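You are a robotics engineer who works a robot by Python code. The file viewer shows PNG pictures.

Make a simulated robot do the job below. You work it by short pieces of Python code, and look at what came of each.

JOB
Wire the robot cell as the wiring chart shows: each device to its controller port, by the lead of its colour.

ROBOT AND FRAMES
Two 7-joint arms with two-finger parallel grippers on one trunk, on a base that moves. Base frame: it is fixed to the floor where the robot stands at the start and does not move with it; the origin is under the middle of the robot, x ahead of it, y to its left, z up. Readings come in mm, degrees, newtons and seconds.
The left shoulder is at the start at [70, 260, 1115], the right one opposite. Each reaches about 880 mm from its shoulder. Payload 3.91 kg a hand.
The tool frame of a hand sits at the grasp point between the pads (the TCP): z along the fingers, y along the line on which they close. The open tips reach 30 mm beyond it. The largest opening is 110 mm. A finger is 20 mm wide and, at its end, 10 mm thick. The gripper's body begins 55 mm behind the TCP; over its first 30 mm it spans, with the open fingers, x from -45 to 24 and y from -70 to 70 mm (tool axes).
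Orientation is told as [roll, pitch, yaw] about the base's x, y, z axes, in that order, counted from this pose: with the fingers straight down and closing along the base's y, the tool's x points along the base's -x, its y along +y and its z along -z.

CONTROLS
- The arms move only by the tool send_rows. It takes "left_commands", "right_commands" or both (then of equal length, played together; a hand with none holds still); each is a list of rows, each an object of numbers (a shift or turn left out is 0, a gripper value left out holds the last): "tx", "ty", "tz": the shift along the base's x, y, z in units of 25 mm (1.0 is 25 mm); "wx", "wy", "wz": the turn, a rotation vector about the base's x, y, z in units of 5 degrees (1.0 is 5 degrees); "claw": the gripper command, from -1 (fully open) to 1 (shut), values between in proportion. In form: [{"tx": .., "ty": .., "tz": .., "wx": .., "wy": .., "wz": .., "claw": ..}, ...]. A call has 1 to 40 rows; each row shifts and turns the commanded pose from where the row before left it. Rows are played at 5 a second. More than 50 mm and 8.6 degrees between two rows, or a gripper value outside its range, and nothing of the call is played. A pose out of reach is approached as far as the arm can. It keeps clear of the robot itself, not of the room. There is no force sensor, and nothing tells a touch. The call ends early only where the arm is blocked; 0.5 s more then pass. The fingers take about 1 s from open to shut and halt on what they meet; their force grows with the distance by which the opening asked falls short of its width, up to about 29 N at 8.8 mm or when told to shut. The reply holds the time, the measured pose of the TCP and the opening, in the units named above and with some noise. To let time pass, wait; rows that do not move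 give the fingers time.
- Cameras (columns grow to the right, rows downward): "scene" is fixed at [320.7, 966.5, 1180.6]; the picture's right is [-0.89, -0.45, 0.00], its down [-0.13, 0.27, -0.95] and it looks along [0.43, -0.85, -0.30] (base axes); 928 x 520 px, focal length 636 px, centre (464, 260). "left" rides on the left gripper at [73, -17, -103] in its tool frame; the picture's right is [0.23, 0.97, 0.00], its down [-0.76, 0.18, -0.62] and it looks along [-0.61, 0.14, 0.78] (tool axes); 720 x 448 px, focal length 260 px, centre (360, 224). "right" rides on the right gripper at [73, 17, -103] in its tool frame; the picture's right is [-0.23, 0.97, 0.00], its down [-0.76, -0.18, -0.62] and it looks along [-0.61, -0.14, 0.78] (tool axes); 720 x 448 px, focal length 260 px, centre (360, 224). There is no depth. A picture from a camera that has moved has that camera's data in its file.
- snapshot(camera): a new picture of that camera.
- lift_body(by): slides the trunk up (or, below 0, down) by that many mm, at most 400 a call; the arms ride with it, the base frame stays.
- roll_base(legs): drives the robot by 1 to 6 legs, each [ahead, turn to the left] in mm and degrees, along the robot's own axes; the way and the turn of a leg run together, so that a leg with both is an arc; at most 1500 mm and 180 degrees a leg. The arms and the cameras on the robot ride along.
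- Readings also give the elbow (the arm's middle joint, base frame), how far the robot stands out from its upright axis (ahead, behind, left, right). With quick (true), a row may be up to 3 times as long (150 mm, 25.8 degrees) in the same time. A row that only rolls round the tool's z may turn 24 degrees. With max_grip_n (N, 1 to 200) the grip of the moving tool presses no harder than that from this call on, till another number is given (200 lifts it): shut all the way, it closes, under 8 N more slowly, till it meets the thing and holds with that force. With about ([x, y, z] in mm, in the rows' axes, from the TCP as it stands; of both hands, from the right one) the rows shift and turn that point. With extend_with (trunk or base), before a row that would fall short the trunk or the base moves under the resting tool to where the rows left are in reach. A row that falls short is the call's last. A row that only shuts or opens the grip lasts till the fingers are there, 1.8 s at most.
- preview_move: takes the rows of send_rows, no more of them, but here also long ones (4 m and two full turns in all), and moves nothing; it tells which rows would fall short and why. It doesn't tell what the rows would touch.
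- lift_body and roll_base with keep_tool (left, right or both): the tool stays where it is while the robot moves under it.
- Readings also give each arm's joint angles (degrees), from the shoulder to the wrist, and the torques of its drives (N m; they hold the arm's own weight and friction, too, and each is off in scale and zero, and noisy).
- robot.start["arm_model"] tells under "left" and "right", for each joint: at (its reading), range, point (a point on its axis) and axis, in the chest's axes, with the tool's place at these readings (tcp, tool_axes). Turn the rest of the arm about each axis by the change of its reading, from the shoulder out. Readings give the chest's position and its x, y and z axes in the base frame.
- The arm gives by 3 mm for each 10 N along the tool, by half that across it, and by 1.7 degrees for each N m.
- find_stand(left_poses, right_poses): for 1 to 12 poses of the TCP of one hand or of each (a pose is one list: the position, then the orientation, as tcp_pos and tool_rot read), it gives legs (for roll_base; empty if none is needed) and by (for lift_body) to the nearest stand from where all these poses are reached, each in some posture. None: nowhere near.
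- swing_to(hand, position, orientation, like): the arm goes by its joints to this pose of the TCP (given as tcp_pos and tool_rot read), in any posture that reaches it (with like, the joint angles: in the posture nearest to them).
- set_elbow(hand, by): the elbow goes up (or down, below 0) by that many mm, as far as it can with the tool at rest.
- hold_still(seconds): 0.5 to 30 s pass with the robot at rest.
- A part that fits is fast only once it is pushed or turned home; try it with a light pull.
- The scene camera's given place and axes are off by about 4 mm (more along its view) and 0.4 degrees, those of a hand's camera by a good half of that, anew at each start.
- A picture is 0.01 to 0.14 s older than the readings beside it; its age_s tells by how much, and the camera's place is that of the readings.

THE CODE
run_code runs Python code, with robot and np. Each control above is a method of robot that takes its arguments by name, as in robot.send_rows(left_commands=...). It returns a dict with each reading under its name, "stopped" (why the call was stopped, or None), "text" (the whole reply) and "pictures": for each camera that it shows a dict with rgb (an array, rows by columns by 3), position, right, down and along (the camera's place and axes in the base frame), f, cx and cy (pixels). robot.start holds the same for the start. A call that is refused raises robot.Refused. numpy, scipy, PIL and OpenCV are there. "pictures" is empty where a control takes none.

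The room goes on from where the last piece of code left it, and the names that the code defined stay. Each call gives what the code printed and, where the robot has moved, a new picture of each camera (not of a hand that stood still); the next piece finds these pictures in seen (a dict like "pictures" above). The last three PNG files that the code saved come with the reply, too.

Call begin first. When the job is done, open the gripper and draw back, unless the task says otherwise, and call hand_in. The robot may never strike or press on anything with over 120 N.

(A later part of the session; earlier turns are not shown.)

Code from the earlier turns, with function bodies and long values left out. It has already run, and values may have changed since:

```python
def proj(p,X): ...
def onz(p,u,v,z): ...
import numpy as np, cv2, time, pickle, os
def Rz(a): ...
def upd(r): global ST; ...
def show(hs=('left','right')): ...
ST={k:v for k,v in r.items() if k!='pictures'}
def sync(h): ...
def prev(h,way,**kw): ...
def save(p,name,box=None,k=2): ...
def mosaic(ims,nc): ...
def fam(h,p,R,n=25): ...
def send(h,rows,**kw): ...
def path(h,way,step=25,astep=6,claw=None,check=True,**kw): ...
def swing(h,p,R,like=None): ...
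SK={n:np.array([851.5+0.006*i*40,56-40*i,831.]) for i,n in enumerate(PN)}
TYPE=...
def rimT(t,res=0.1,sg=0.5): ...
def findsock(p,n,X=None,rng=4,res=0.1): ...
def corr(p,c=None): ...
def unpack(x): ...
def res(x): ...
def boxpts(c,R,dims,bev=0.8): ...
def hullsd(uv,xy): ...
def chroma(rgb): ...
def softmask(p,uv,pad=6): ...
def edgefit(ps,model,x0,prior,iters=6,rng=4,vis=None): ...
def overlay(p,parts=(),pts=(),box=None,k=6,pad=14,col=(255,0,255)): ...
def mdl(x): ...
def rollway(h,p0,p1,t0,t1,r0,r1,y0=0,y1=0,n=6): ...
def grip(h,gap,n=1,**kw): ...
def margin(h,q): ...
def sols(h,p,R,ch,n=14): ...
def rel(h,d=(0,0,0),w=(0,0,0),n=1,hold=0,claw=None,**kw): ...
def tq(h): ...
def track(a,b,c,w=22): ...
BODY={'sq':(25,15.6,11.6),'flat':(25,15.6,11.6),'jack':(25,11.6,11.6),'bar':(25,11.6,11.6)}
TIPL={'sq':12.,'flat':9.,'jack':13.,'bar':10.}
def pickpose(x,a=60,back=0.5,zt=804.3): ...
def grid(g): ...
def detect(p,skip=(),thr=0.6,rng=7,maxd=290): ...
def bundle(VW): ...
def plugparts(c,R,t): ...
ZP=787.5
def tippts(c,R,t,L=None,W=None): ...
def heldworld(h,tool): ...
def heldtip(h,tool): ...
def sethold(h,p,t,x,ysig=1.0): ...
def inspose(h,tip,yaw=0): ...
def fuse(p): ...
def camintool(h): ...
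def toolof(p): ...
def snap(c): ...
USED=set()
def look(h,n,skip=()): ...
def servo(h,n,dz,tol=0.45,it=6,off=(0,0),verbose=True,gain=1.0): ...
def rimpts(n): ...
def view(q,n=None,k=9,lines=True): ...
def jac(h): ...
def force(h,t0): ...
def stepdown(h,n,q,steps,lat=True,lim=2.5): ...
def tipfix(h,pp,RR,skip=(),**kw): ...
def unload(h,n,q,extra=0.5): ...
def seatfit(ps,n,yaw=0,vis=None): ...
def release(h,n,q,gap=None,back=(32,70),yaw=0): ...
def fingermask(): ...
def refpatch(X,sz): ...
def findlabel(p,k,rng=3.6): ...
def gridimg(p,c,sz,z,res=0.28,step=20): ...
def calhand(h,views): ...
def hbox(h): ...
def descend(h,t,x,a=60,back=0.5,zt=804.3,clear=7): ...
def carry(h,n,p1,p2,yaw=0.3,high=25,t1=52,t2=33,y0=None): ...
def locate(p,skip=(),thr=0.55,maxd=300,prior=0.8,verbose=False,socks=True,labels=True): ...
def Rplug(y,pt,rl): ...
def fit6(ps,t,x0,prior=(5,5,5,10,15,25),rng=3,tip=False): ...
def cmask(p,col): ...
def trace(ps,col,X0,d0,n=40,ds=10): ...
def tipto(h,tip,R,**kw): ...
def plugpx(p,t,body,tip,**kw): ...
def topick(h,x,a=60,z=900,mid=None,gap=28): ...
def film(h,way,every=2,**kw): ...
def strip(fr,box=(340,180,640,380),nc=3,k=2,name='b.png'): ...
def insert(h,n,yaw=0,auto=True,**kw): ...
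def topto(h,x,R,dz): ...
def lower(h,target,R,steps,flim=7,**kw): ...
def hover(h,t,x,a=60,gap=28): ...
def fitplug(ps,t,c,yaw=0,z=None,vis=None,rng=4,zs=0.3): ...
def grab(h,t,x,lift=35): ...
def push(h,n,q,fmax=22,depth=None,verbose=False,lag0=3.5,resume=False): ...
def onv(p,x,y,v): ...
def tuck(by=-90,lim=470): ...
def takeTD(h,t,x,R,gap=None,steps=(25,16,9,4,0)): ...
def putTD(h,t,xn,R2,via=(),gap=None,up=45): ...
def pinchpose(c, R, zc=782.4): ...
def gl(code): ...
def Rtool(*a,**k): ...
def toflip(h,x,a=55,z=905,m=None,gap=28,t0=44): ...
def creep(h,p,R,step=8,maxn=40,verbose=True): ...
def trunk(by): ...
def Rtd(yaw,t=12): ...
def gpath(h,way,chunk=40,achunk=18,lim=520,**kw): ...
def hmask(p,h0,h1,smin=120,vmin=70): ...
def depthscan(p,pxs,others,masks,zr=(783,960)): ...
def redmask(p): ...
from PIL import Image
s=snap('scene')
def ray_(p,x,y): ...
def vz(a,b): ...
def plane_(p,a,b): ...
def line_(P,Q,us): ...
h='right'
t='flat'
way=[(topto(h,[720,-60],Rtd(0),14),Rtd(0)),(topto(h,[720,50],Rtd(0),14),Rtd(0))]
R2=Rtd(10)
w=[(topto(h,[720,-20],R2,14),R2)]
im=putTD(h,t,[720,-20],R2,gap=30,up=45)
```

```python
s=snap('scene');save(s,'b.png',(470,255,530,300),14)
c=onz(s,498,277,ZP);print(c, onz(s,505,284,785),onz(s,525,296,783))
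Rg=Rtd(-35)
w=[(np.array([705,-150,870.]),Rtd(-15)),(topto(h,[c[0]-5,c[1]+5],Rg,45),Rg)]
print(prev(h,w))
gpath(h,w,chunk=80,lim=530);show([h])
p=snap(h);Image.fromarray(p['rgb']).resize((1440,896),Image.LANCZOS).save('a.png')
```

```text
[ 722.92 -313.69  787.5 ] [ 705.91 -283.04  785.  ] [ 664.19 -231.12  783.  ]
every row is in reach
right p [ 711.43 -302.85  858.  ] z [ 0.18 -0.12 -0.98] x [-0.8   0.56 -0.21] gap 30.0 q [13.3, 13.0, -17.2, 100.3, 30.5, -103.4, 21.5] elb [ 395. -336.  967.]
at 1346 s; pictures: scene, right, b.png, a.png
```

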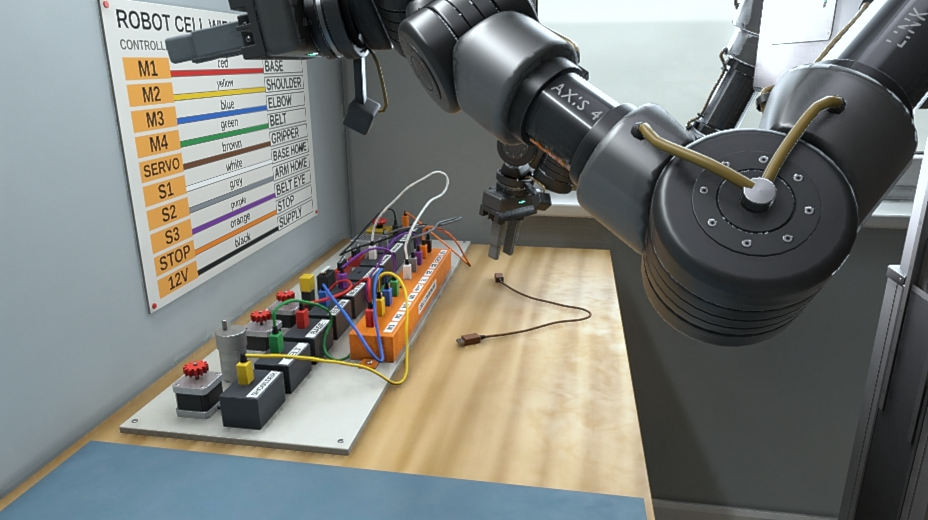

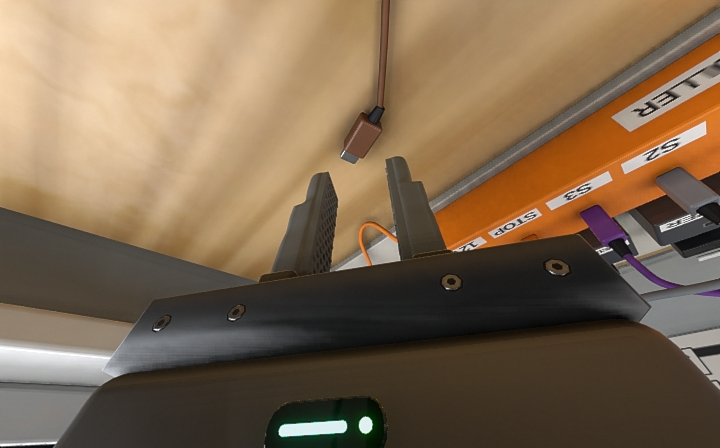

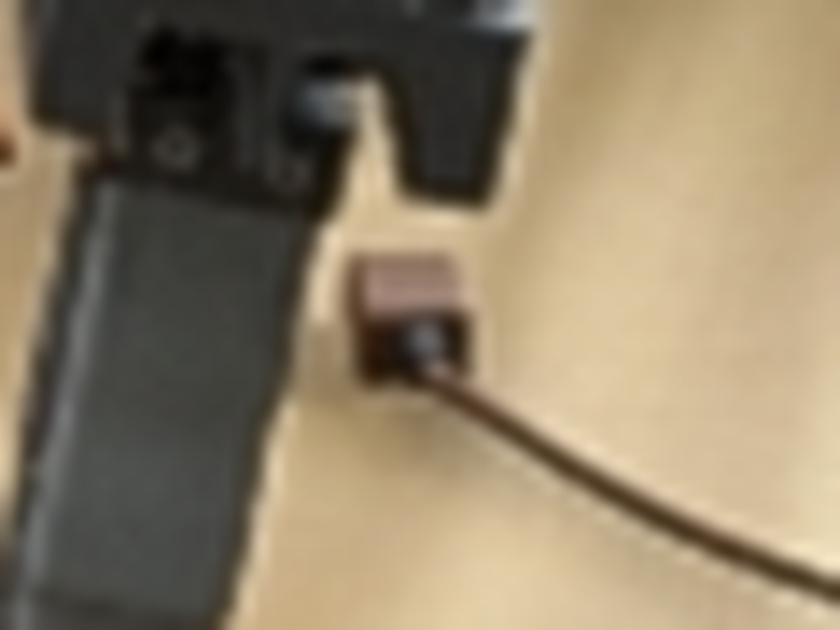

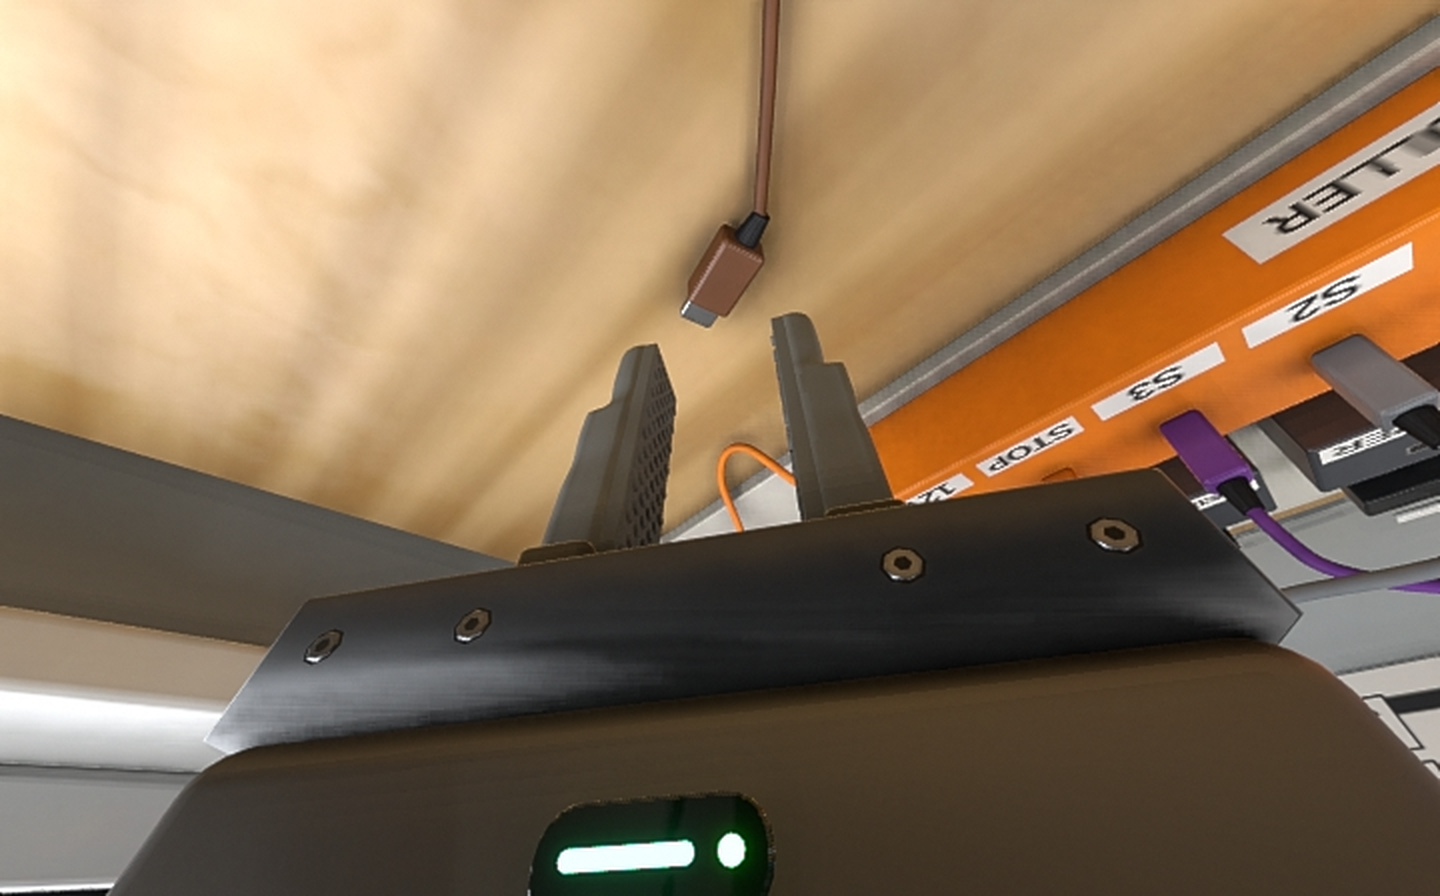

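```python
x1,e,m=plugpx(p,t,(364,135),(349,157));print(x1,e)
im=overlay(p,parts=list(m),box=(320,90,410,180),k=8)
(im if hasattr(im,'save') else Image.fromarray(im)).save('a.png')
for yw in (-60,x1[3]):
    Rg=Rtd(yw);print(prev(h,[(topto(h,x1,Rg,35),Rg),(topto(h,x1,Rg,0),Rg)]))
```

```text
[ 717.32 -302.03  787.5   -78.01] 0.12224745574034229
every row is in reach
every row is in reach
at 1346 s; pictures: scene, a.png
```

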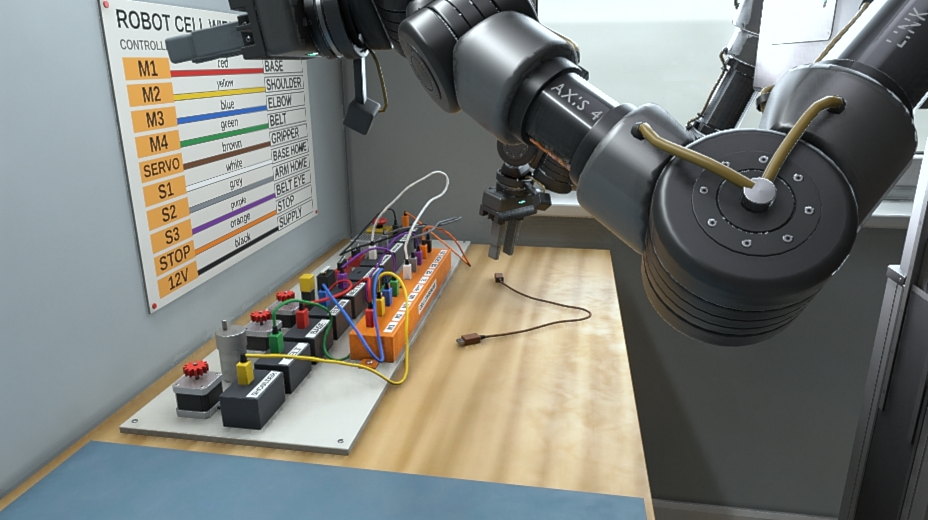

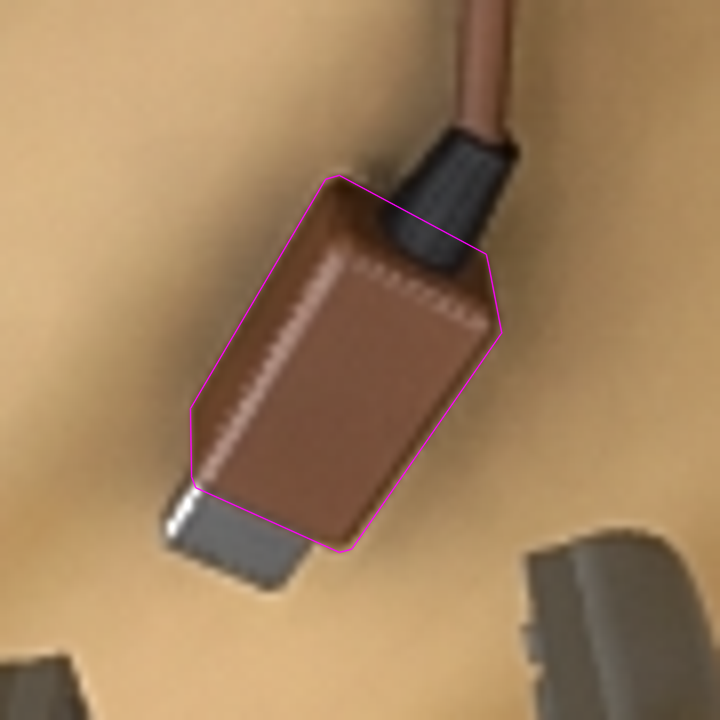

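```python
Rg=Rtd(-76)
gpath(h,[(topto(h,x1,Rg,30),Rg)],chunk=40,achunk=22,lim=530)
im=takeTD(h,t,x1,Rg,gap=24,steps=(20,9,4,0.8))
save(im,'a.png',(200,60,520,300),3)
via=[(topto(h,[705,-240],Rtd(-45),14),Rtd(-45))]
R2=Rtd(0)
print(prev(h,via+[(topto(h,[725,-130],R2,14),R2),(topto(h,[725,-130],R2,0),R2)]))
```

```text
right p [ 714.67 -294.53  814.6 ] z [ 0.05 -0.2  -0.98] x [-0.23  0.95 -0.21] gap 15.1 q [18.8, 13.6, -28.2, 86.5, 41.9, -103.1, 58.6] elb [ 422. -333.  977.]
every row is in reach
at 1353 s; pictures: scene, right, a.png
```

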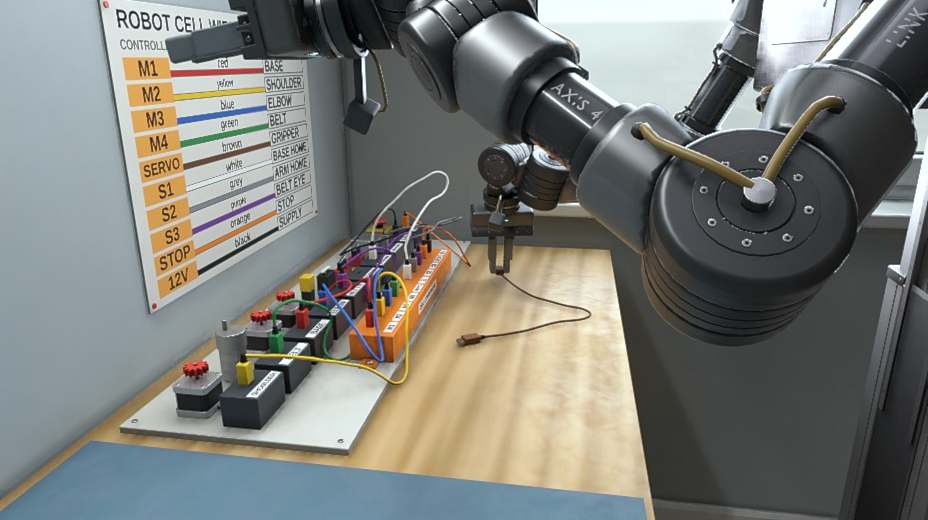

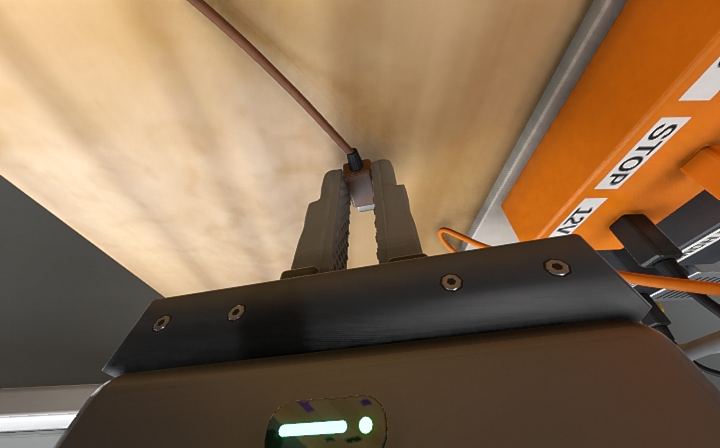

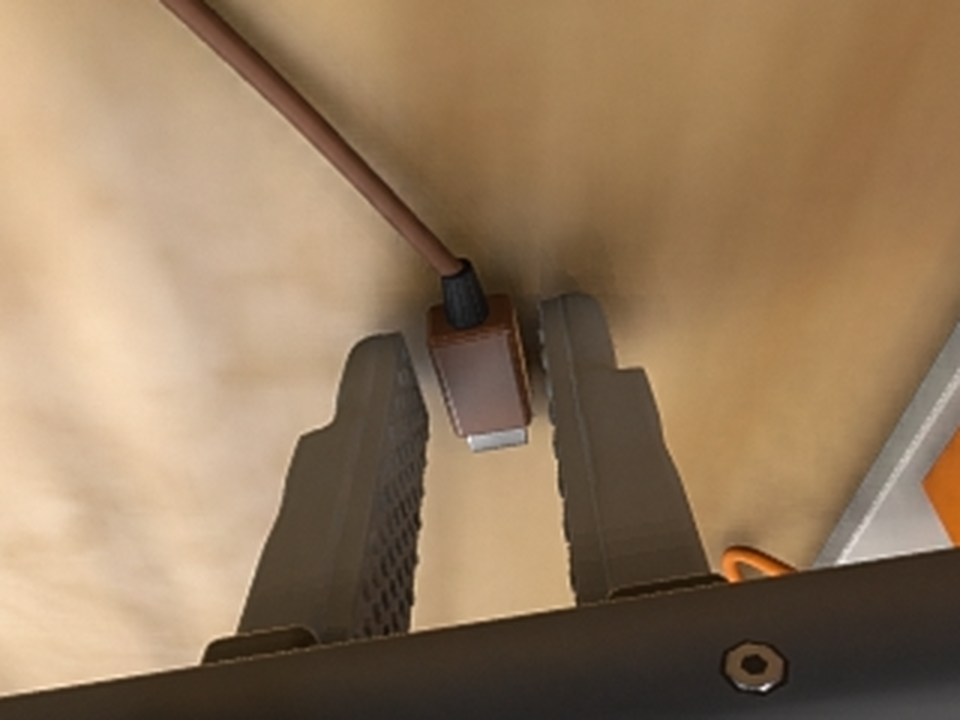

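```python
print(prev(h,via+[(topto(h,[725,-110],R2,14),R2),(topto(h,[725,-110],R2,0),R2)]))
im=putTD(h,t,[725,-110],R2,via=via,gap=30,up=45)
show([h])
s=snap('scene');save(s,'a.png',(420,270,640,380),5)
```

```text
every row is in reach
right p [ 717.43 -110.68  862.5 ] z [ 0.2  -0.   -0.98] x [-0.98  0.   -0.2 ] gap 29.9 q [17.0, 0.4, -29.8, 96.3, 15.1, -101.0, 15.0] elb [ 413. -247.  965.]
at 1361 s; pictures: scene, right, a.png
```

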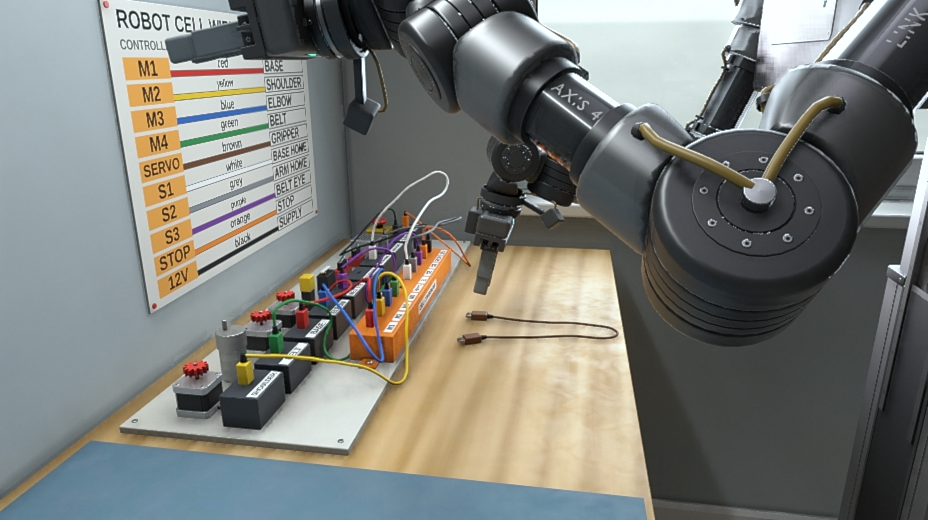

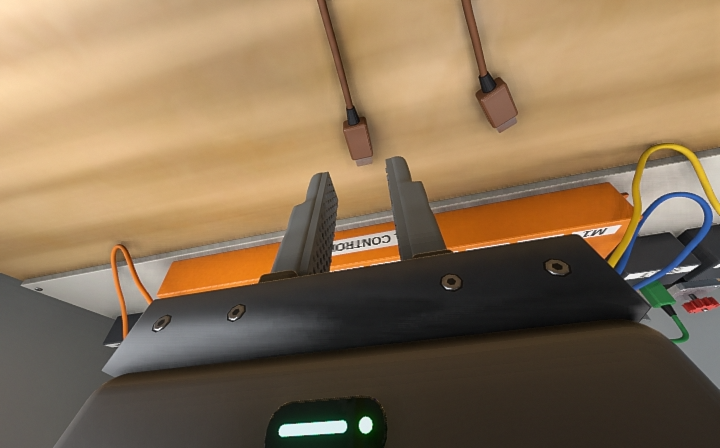

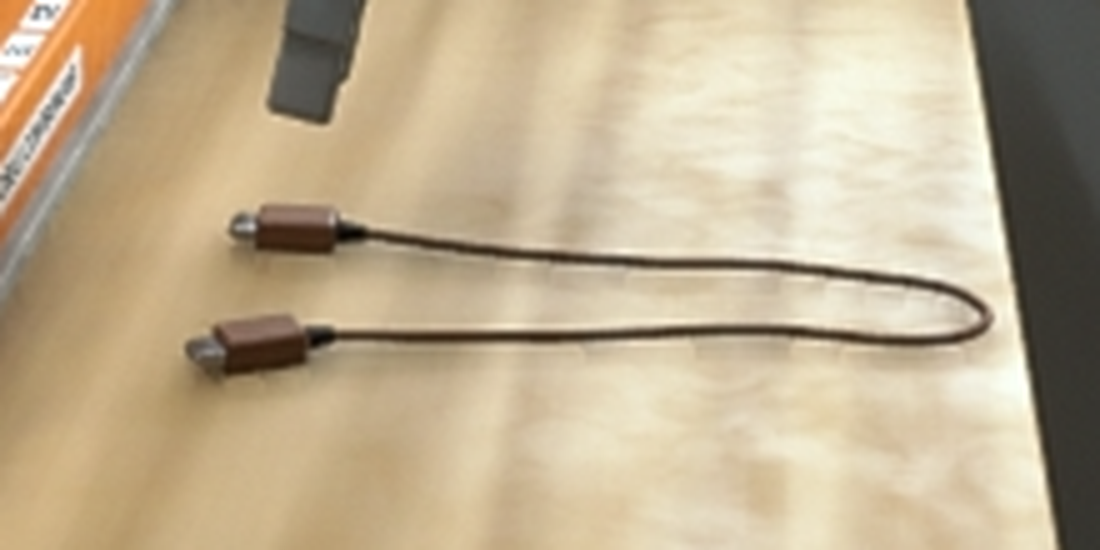

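```python
p=snap(h)
xA,e,mA=plugpx(p,t,(358,140),(365,161));xB,e2,mB=plugpx(p,t,(497,104),(508,126));print(xA,e,xB,e2)
im=overlay(p,parts=list(mA)+list(mB),box=(330,60,540,180),k=5)
(im if hasattr(im,'save') else Image.fromarray(im)).save('a.png')
upd(robot.set_elbow(hand=h,by=50));sync(h);show([h]);print(ST['stands out'],ST['chest position'])
Rg=Rtd(xB[3])
print(prev(h,[(topto(h,xB,Rg,35),Rg),(topto(h,xB,Rg,0),Rg),(topto(h,xB,Rg,14),Rg),(topto(h,[725,70],Rtd(0),14),Rtd(0)),(topto(h,[725,70],Rtd(0),0),Rtd(0))]))
```

```text
[ 726.2  -109.91  787.5    -0.11] 0.1064446377615873 [724.07 -19.41 787.5   27.58] 0.09988900132036448
right p [ 717.9  -110.51  862.6 ] z [ 0.21 -0.   -0.98] x [-0.98  0.   -0.21] gap 29.9 q [20.0, 2.6, -38.3, 94.8, 36.8, -101.8, 1.9] elb [ 428. -258.  972.]
[726.0, 284.0, 542.0, 332.0] [197.1, 60.9, 1318.2]
right hand would fall short: row 5, 6, 7, 10, 11, 12, 13, 14 (row 5: the arm would meet the robot's body; short by 5.0 mm and 2.0 degrees; another posture of the arm reaches the last pose; with extend_with the robot looks for a place from which the rows are in reach)
at 1362 s; pictures: scene, a.png
```

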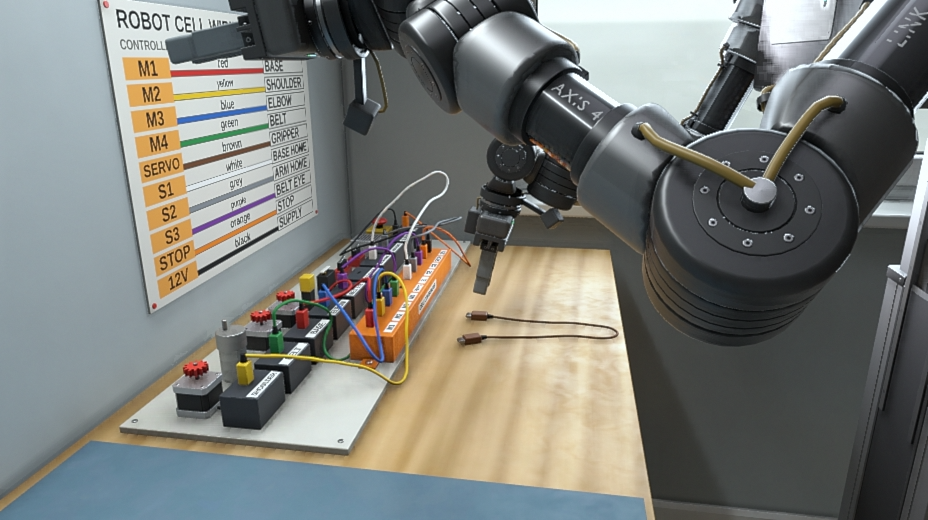

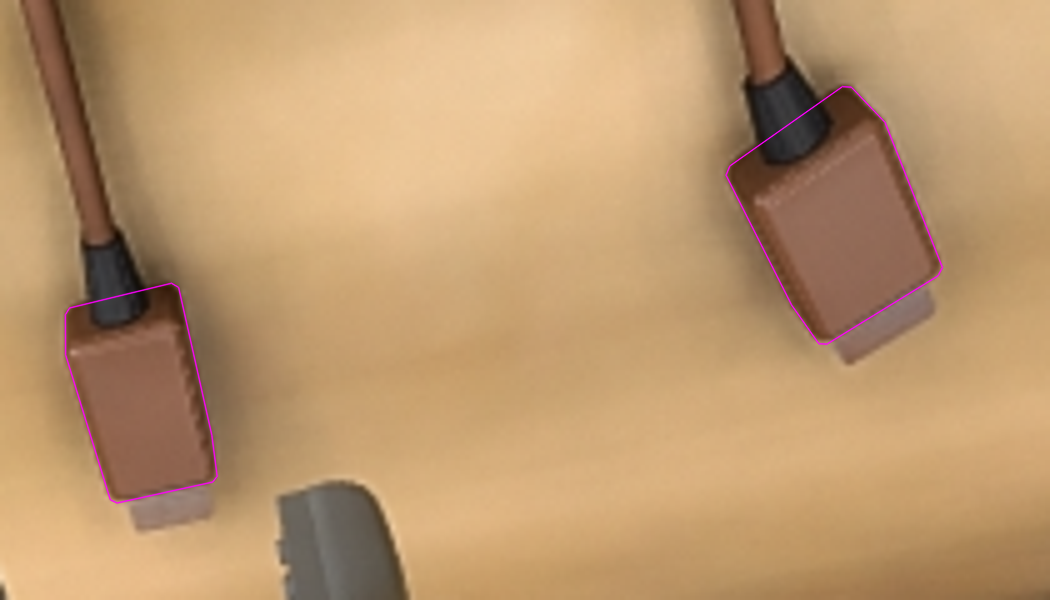

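```python
for tl in (20,26,32):
    ex=10*(np.sin(np.radians(tl))-np.sin(np.radians(12)))
    Rg=Rtd(xB[3],tl);R2=Rtd(5,tl)
    w=[(topto(h,xB,Rg,35),Rg),(topto(h,xB,Rg,ex+.8),Rg),(topto(h,xB,Rg,14+ex),Rg),(topto(h,[720,90],R2,14+ex),R2),(topto(h,[720,90],R2,ex+1),R2)]
    print(tl,prev(h,w)[:170])
print(robot.start['arm_model']['right'] if False else [j['range'] for j in robot.start['arm_model']['right']['joints']] if 'joints' in robot.start['arm_model']['right'] else robot.start['arm_model']['right'].keys())
```

```text
20 every row is in reach
26 every row is in reach
32 every row is in reach
dict_keys(['at', 'range', 'point', 'axis', 'slides', 'tcp', 'tool_axes'])
at 1362 s; pictures: scene
```

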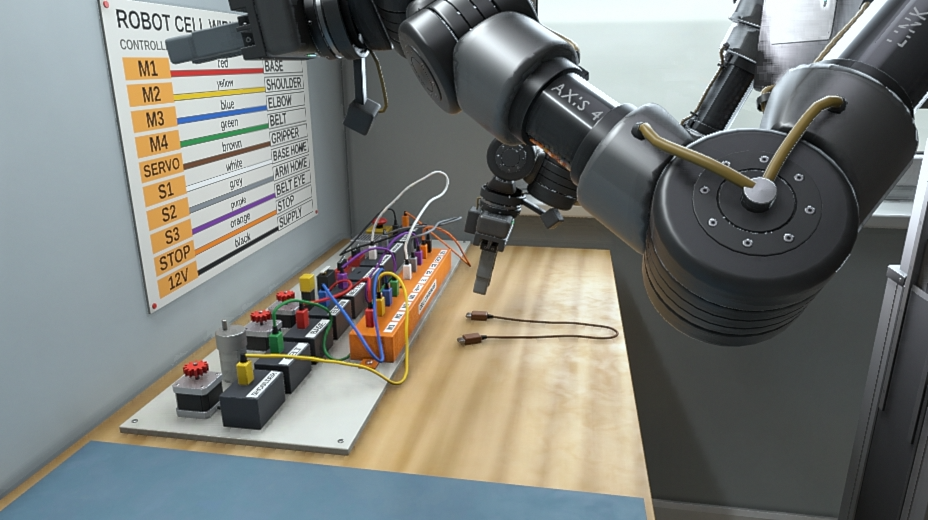

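```python
tl=22;ex=10*(np.sin(np.radians(tl))-np.sin(np.radians(12)))
Rg=Rtd(xB[3],tl);R2=Rtd(12,tl)
path(h,[(topto(h,xB,Rg,38),Rg)]);show([h])
p=snap(h);xB2,e,n_,m=fitplug([p],t,xB[:2],xB[3],rng=3);print(xB2,e)
assert np.abs(xB2[:2]-xB[:2]).max()<3
Rg=Rtd(xB2[3],tl)
im=takeTD(h,t,xB2,Rg,gap=24,steps=(20,9,5,ex+0.8))
save(im,'a.png',(200,60,520,300),3)
path(h,[(topto(h,[722,70],R2,14+ex),R2)],step=15)
lower(h,topto(h,[722,70],R2,ex),R2,(10,4,1.2))
grip(h,BODY[t][1]+5);grip(h,30);rel(h,(0,0,45),n=2);show([h])
s=snap('scene');save(s,'b.png',(400,280,640,400),5)
```

```text
right p [712.4  -24.24 849.6 ] z [ 0.34  0.17 -0.93] x [-0.82 -0.43 -0.38] gap 29.9 q [12.5, -7.2, -32.6, 93.7, 23.9, -85.8, -18.3] elb [ 384. -199.  961.]
[723.18 -20.9  787.5   28.02] 0.09166935541610595
right p [713.83 -26.76 817.4 ] z [ 0.33  0.18 -0.93] x [-0.82 -0.44 -0.37] gap 15.2 q [10.7, -8.0, -27.7, 89.2, 12.3, -80.3, -12.1] elb [ 374. -191.  958.]
right p [710.69  65.59 860.8 ] z [ 0.37  0.07 -0.93] x [-0.91 -0.19 -0.37] gap 29.9 q [23.9, -7.8, -51.2, 83.5, 8.5, -87.8, 32.3] elb [ 444. -183.  990.]
at 1375 s; pictures: scene, right, a.png, b.png
```

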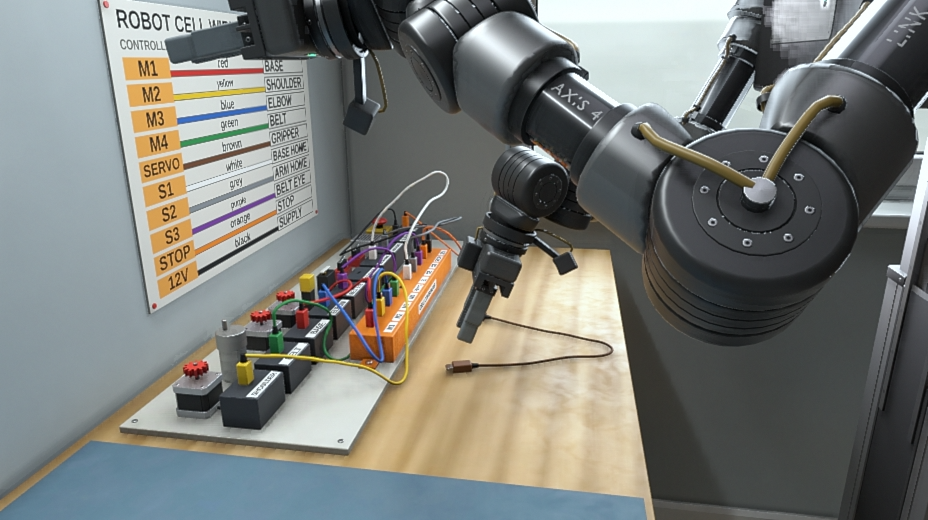

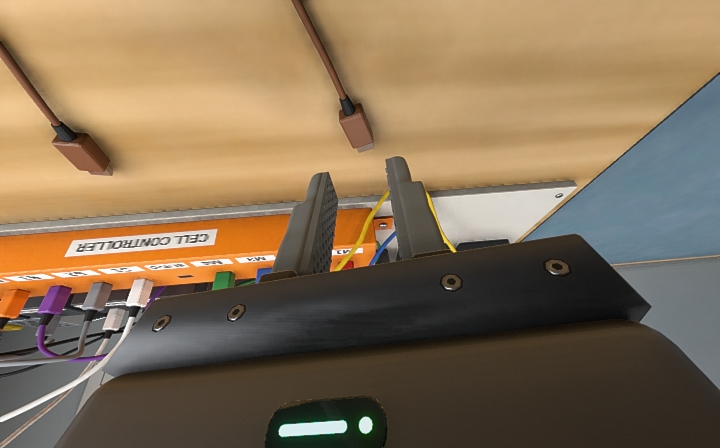

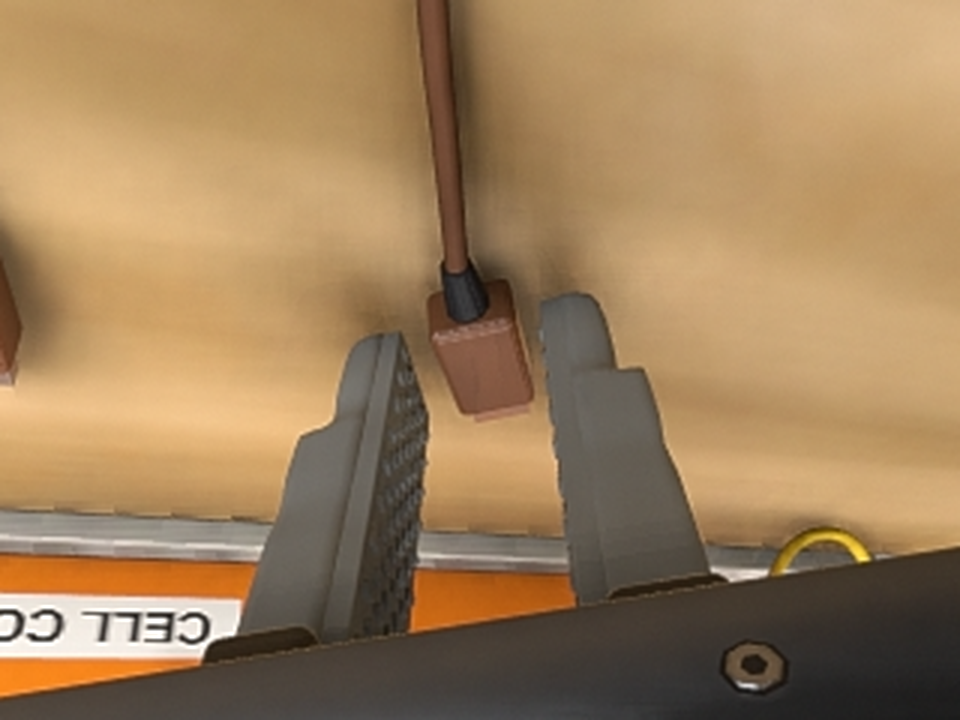

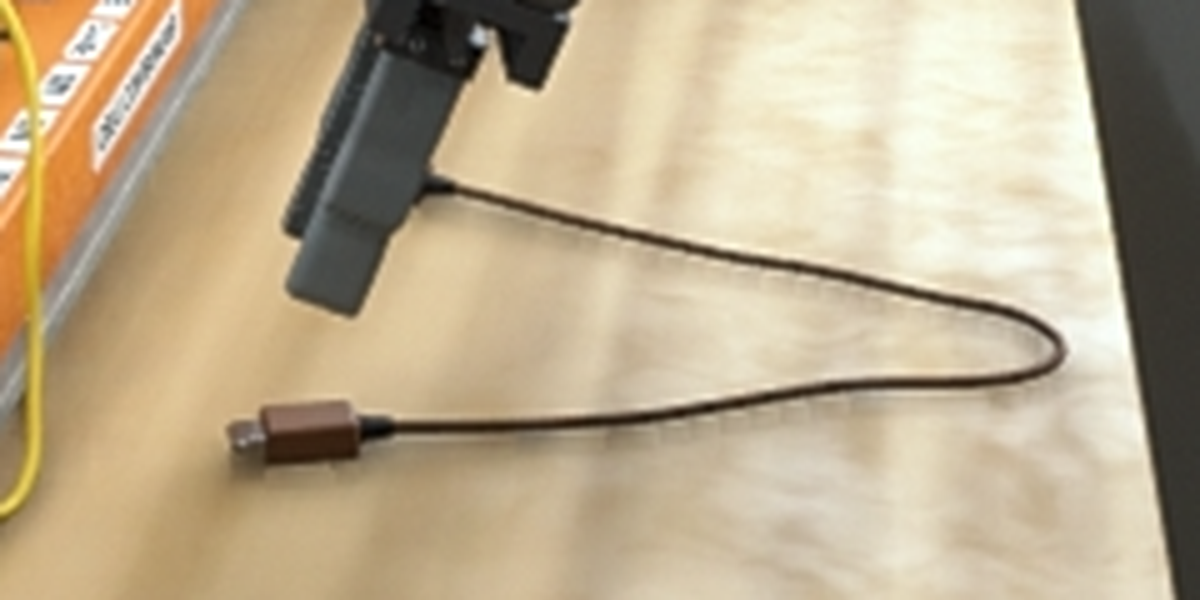

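```python
w=[(np.array([735,-20,930.]),Rtool(35,0)),(np.array([815,-100,935.]),Rtool(35,0))]
print(prev(h,w));gpath(h,w,chunk=70,lim=530);show([h]);print(ST['stands out'])
p=locate(snap(h),skip=set(USED));print(len(p['ob']),p['shift'])
Image.fromarray(p['rgb']).resize((1440,896),Image.LANCZOS).save('a.png')
print(proj(p,SK['SERVO']),proj(p,SK['GRIPPER']),SK['SERVO'],SK['GRIPPER'],TYPE['SERVO'],TYPE['GRIPPER'],TIPL,USED)
x_,y_=np.ravel(proj(p,SK['SERVO']))[:2];save(p,'b.png',(int(x_)-50,int(y_)-35,int(x_)+50,int(y_)+35),10)
```

```text
every row is in reach
right p [ 814.69 -101.3   935.2 ] z [ 0.58  0.   -0.82] x [-0.82  0.   -0.58] gap 29.9 q [26.6, 5.3, -36.8, 95.6, 10.0, -85.5, 27.5] elb [ 469. -275.  993.]
[726.0, 284.0, 542.0, 345.0]
14 [0.49 0.92 0.92 0.03 0.02 0.01]
[342.73  96.43] [312.07 170.23] [ 853.89 -106.65  830.4 ] [ 946.2  -166.15  830.39] flat flat {'sq': 12.7, 'flat': 9.5, 'jack': 14.0, 'bar': 10.0} {'M4', 'SHOULDER', 'BASE', 'ELBOW', 'BELTEYE', 'SUPPLY', 'S2', 'M3', 'S1', 'BASEHOME', 'DSTOP', 'BELT', 'ARMHOME', 'M2', 'STOP', 'M1', '12V', 'S3'}
at 1380 s; pictures: scene, right, a.png, b.png
```

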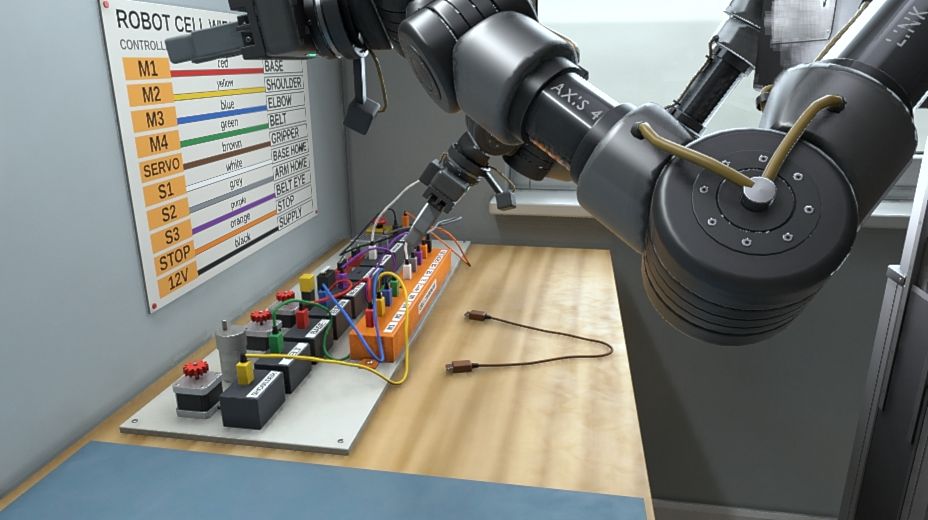

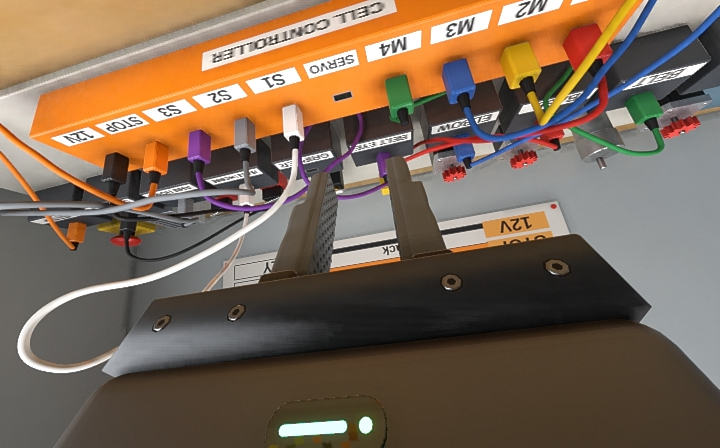

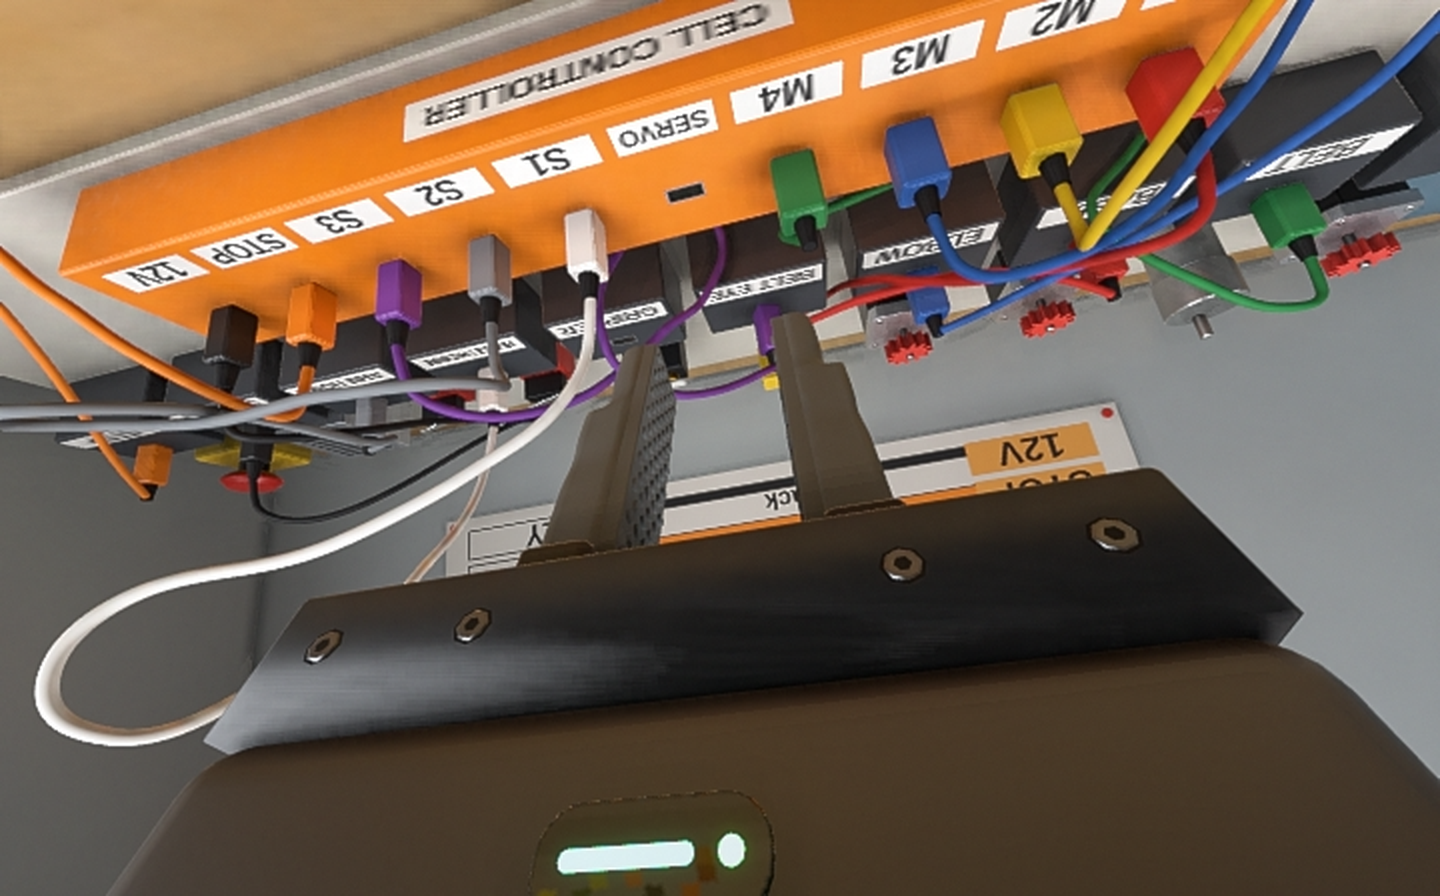

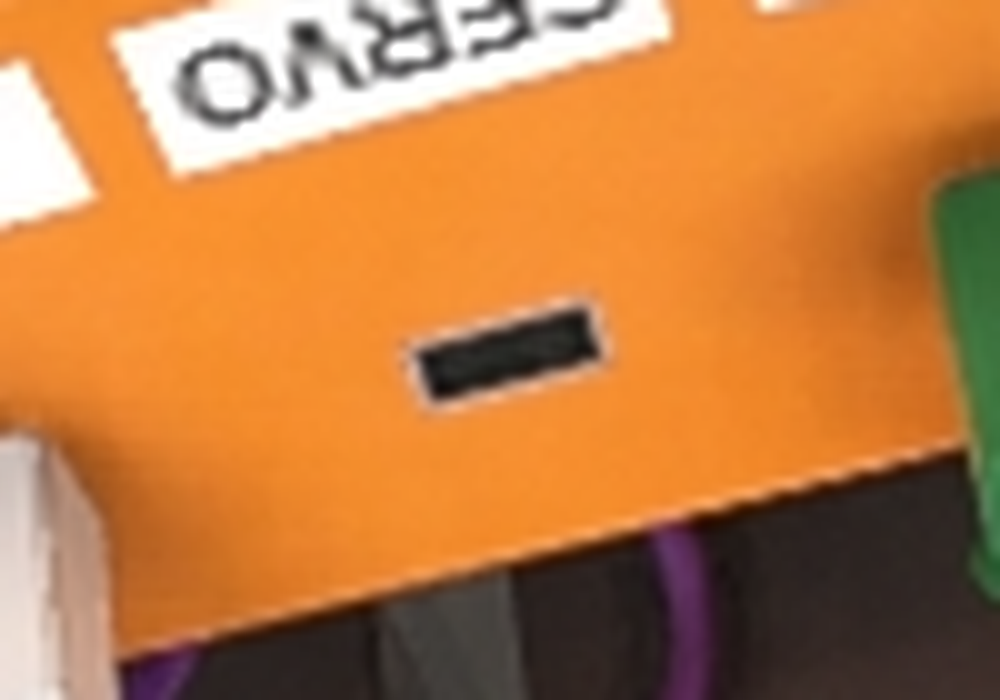

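```python
w1=[(np.array([840,-100,985.]),Rtool(28,0)),(np.array([930,-110,975.]),Rtool(20,0))]
print(prev(h,w1));gpath(h,w1,chunk=70,lim=530);show([h]);print(ST['stands out'])
g1=locate(snap(h),skip=set(USED));print(len(g1['ob']),g1['shift'])
Image.fromarray(g1['rgb']).resize((1440,896),Image.LANCZOS).save('a.png')
w2=[(np.array([935,-50,975.]),Rtool(20,-10))]
print(prev(h,w2));gpath(h,w2,chunk=70,lim=530);show([h])
g2=locate(snap(h),skip=set(USED));print(len(g2['ob']),g2['shift'])
Image.fromarray(g2['rgb']).resize((1440,896),Image.LANCZOS).save('b.png')
print(proj(g1,SK['GRIPPER']),proj(g2,SK['GRIPPER']))
```

```text
every row is in reach
right p [ 927.53 -107.79  975.5 ] z [ 0.34 -0.   -0.94] x [-0.94 -0.   -0.34] gap 29.9 q [47.5, -8.3, -15.2, 60.0, 3.7, -88.9, 13.7] elb [ 571. -198. 1088.]
[743.0, 284.0, 542.0, 324.0]
6 [ 0.28 -0.57 -0.58 -0.02 -0.    0.04]
every row is in reach
right p [934.39 -52.2  974.1 ] z [ 0.34 -0.06 -0.94] x [-0.92  0.16 -0.34] gap 29.9 q [52.7, -13.3, -23.0, 48.2, 11.4, -84.7, 24.5] elb [ 582. -160. 1119.]
4 [ 0.23 -0.13  0.6  -0.01 -0.01  0.02]
[287.19  97.4 ] [240.23 124.34]
at 1384 s; pictures: scene, right, a.png, b.png
```

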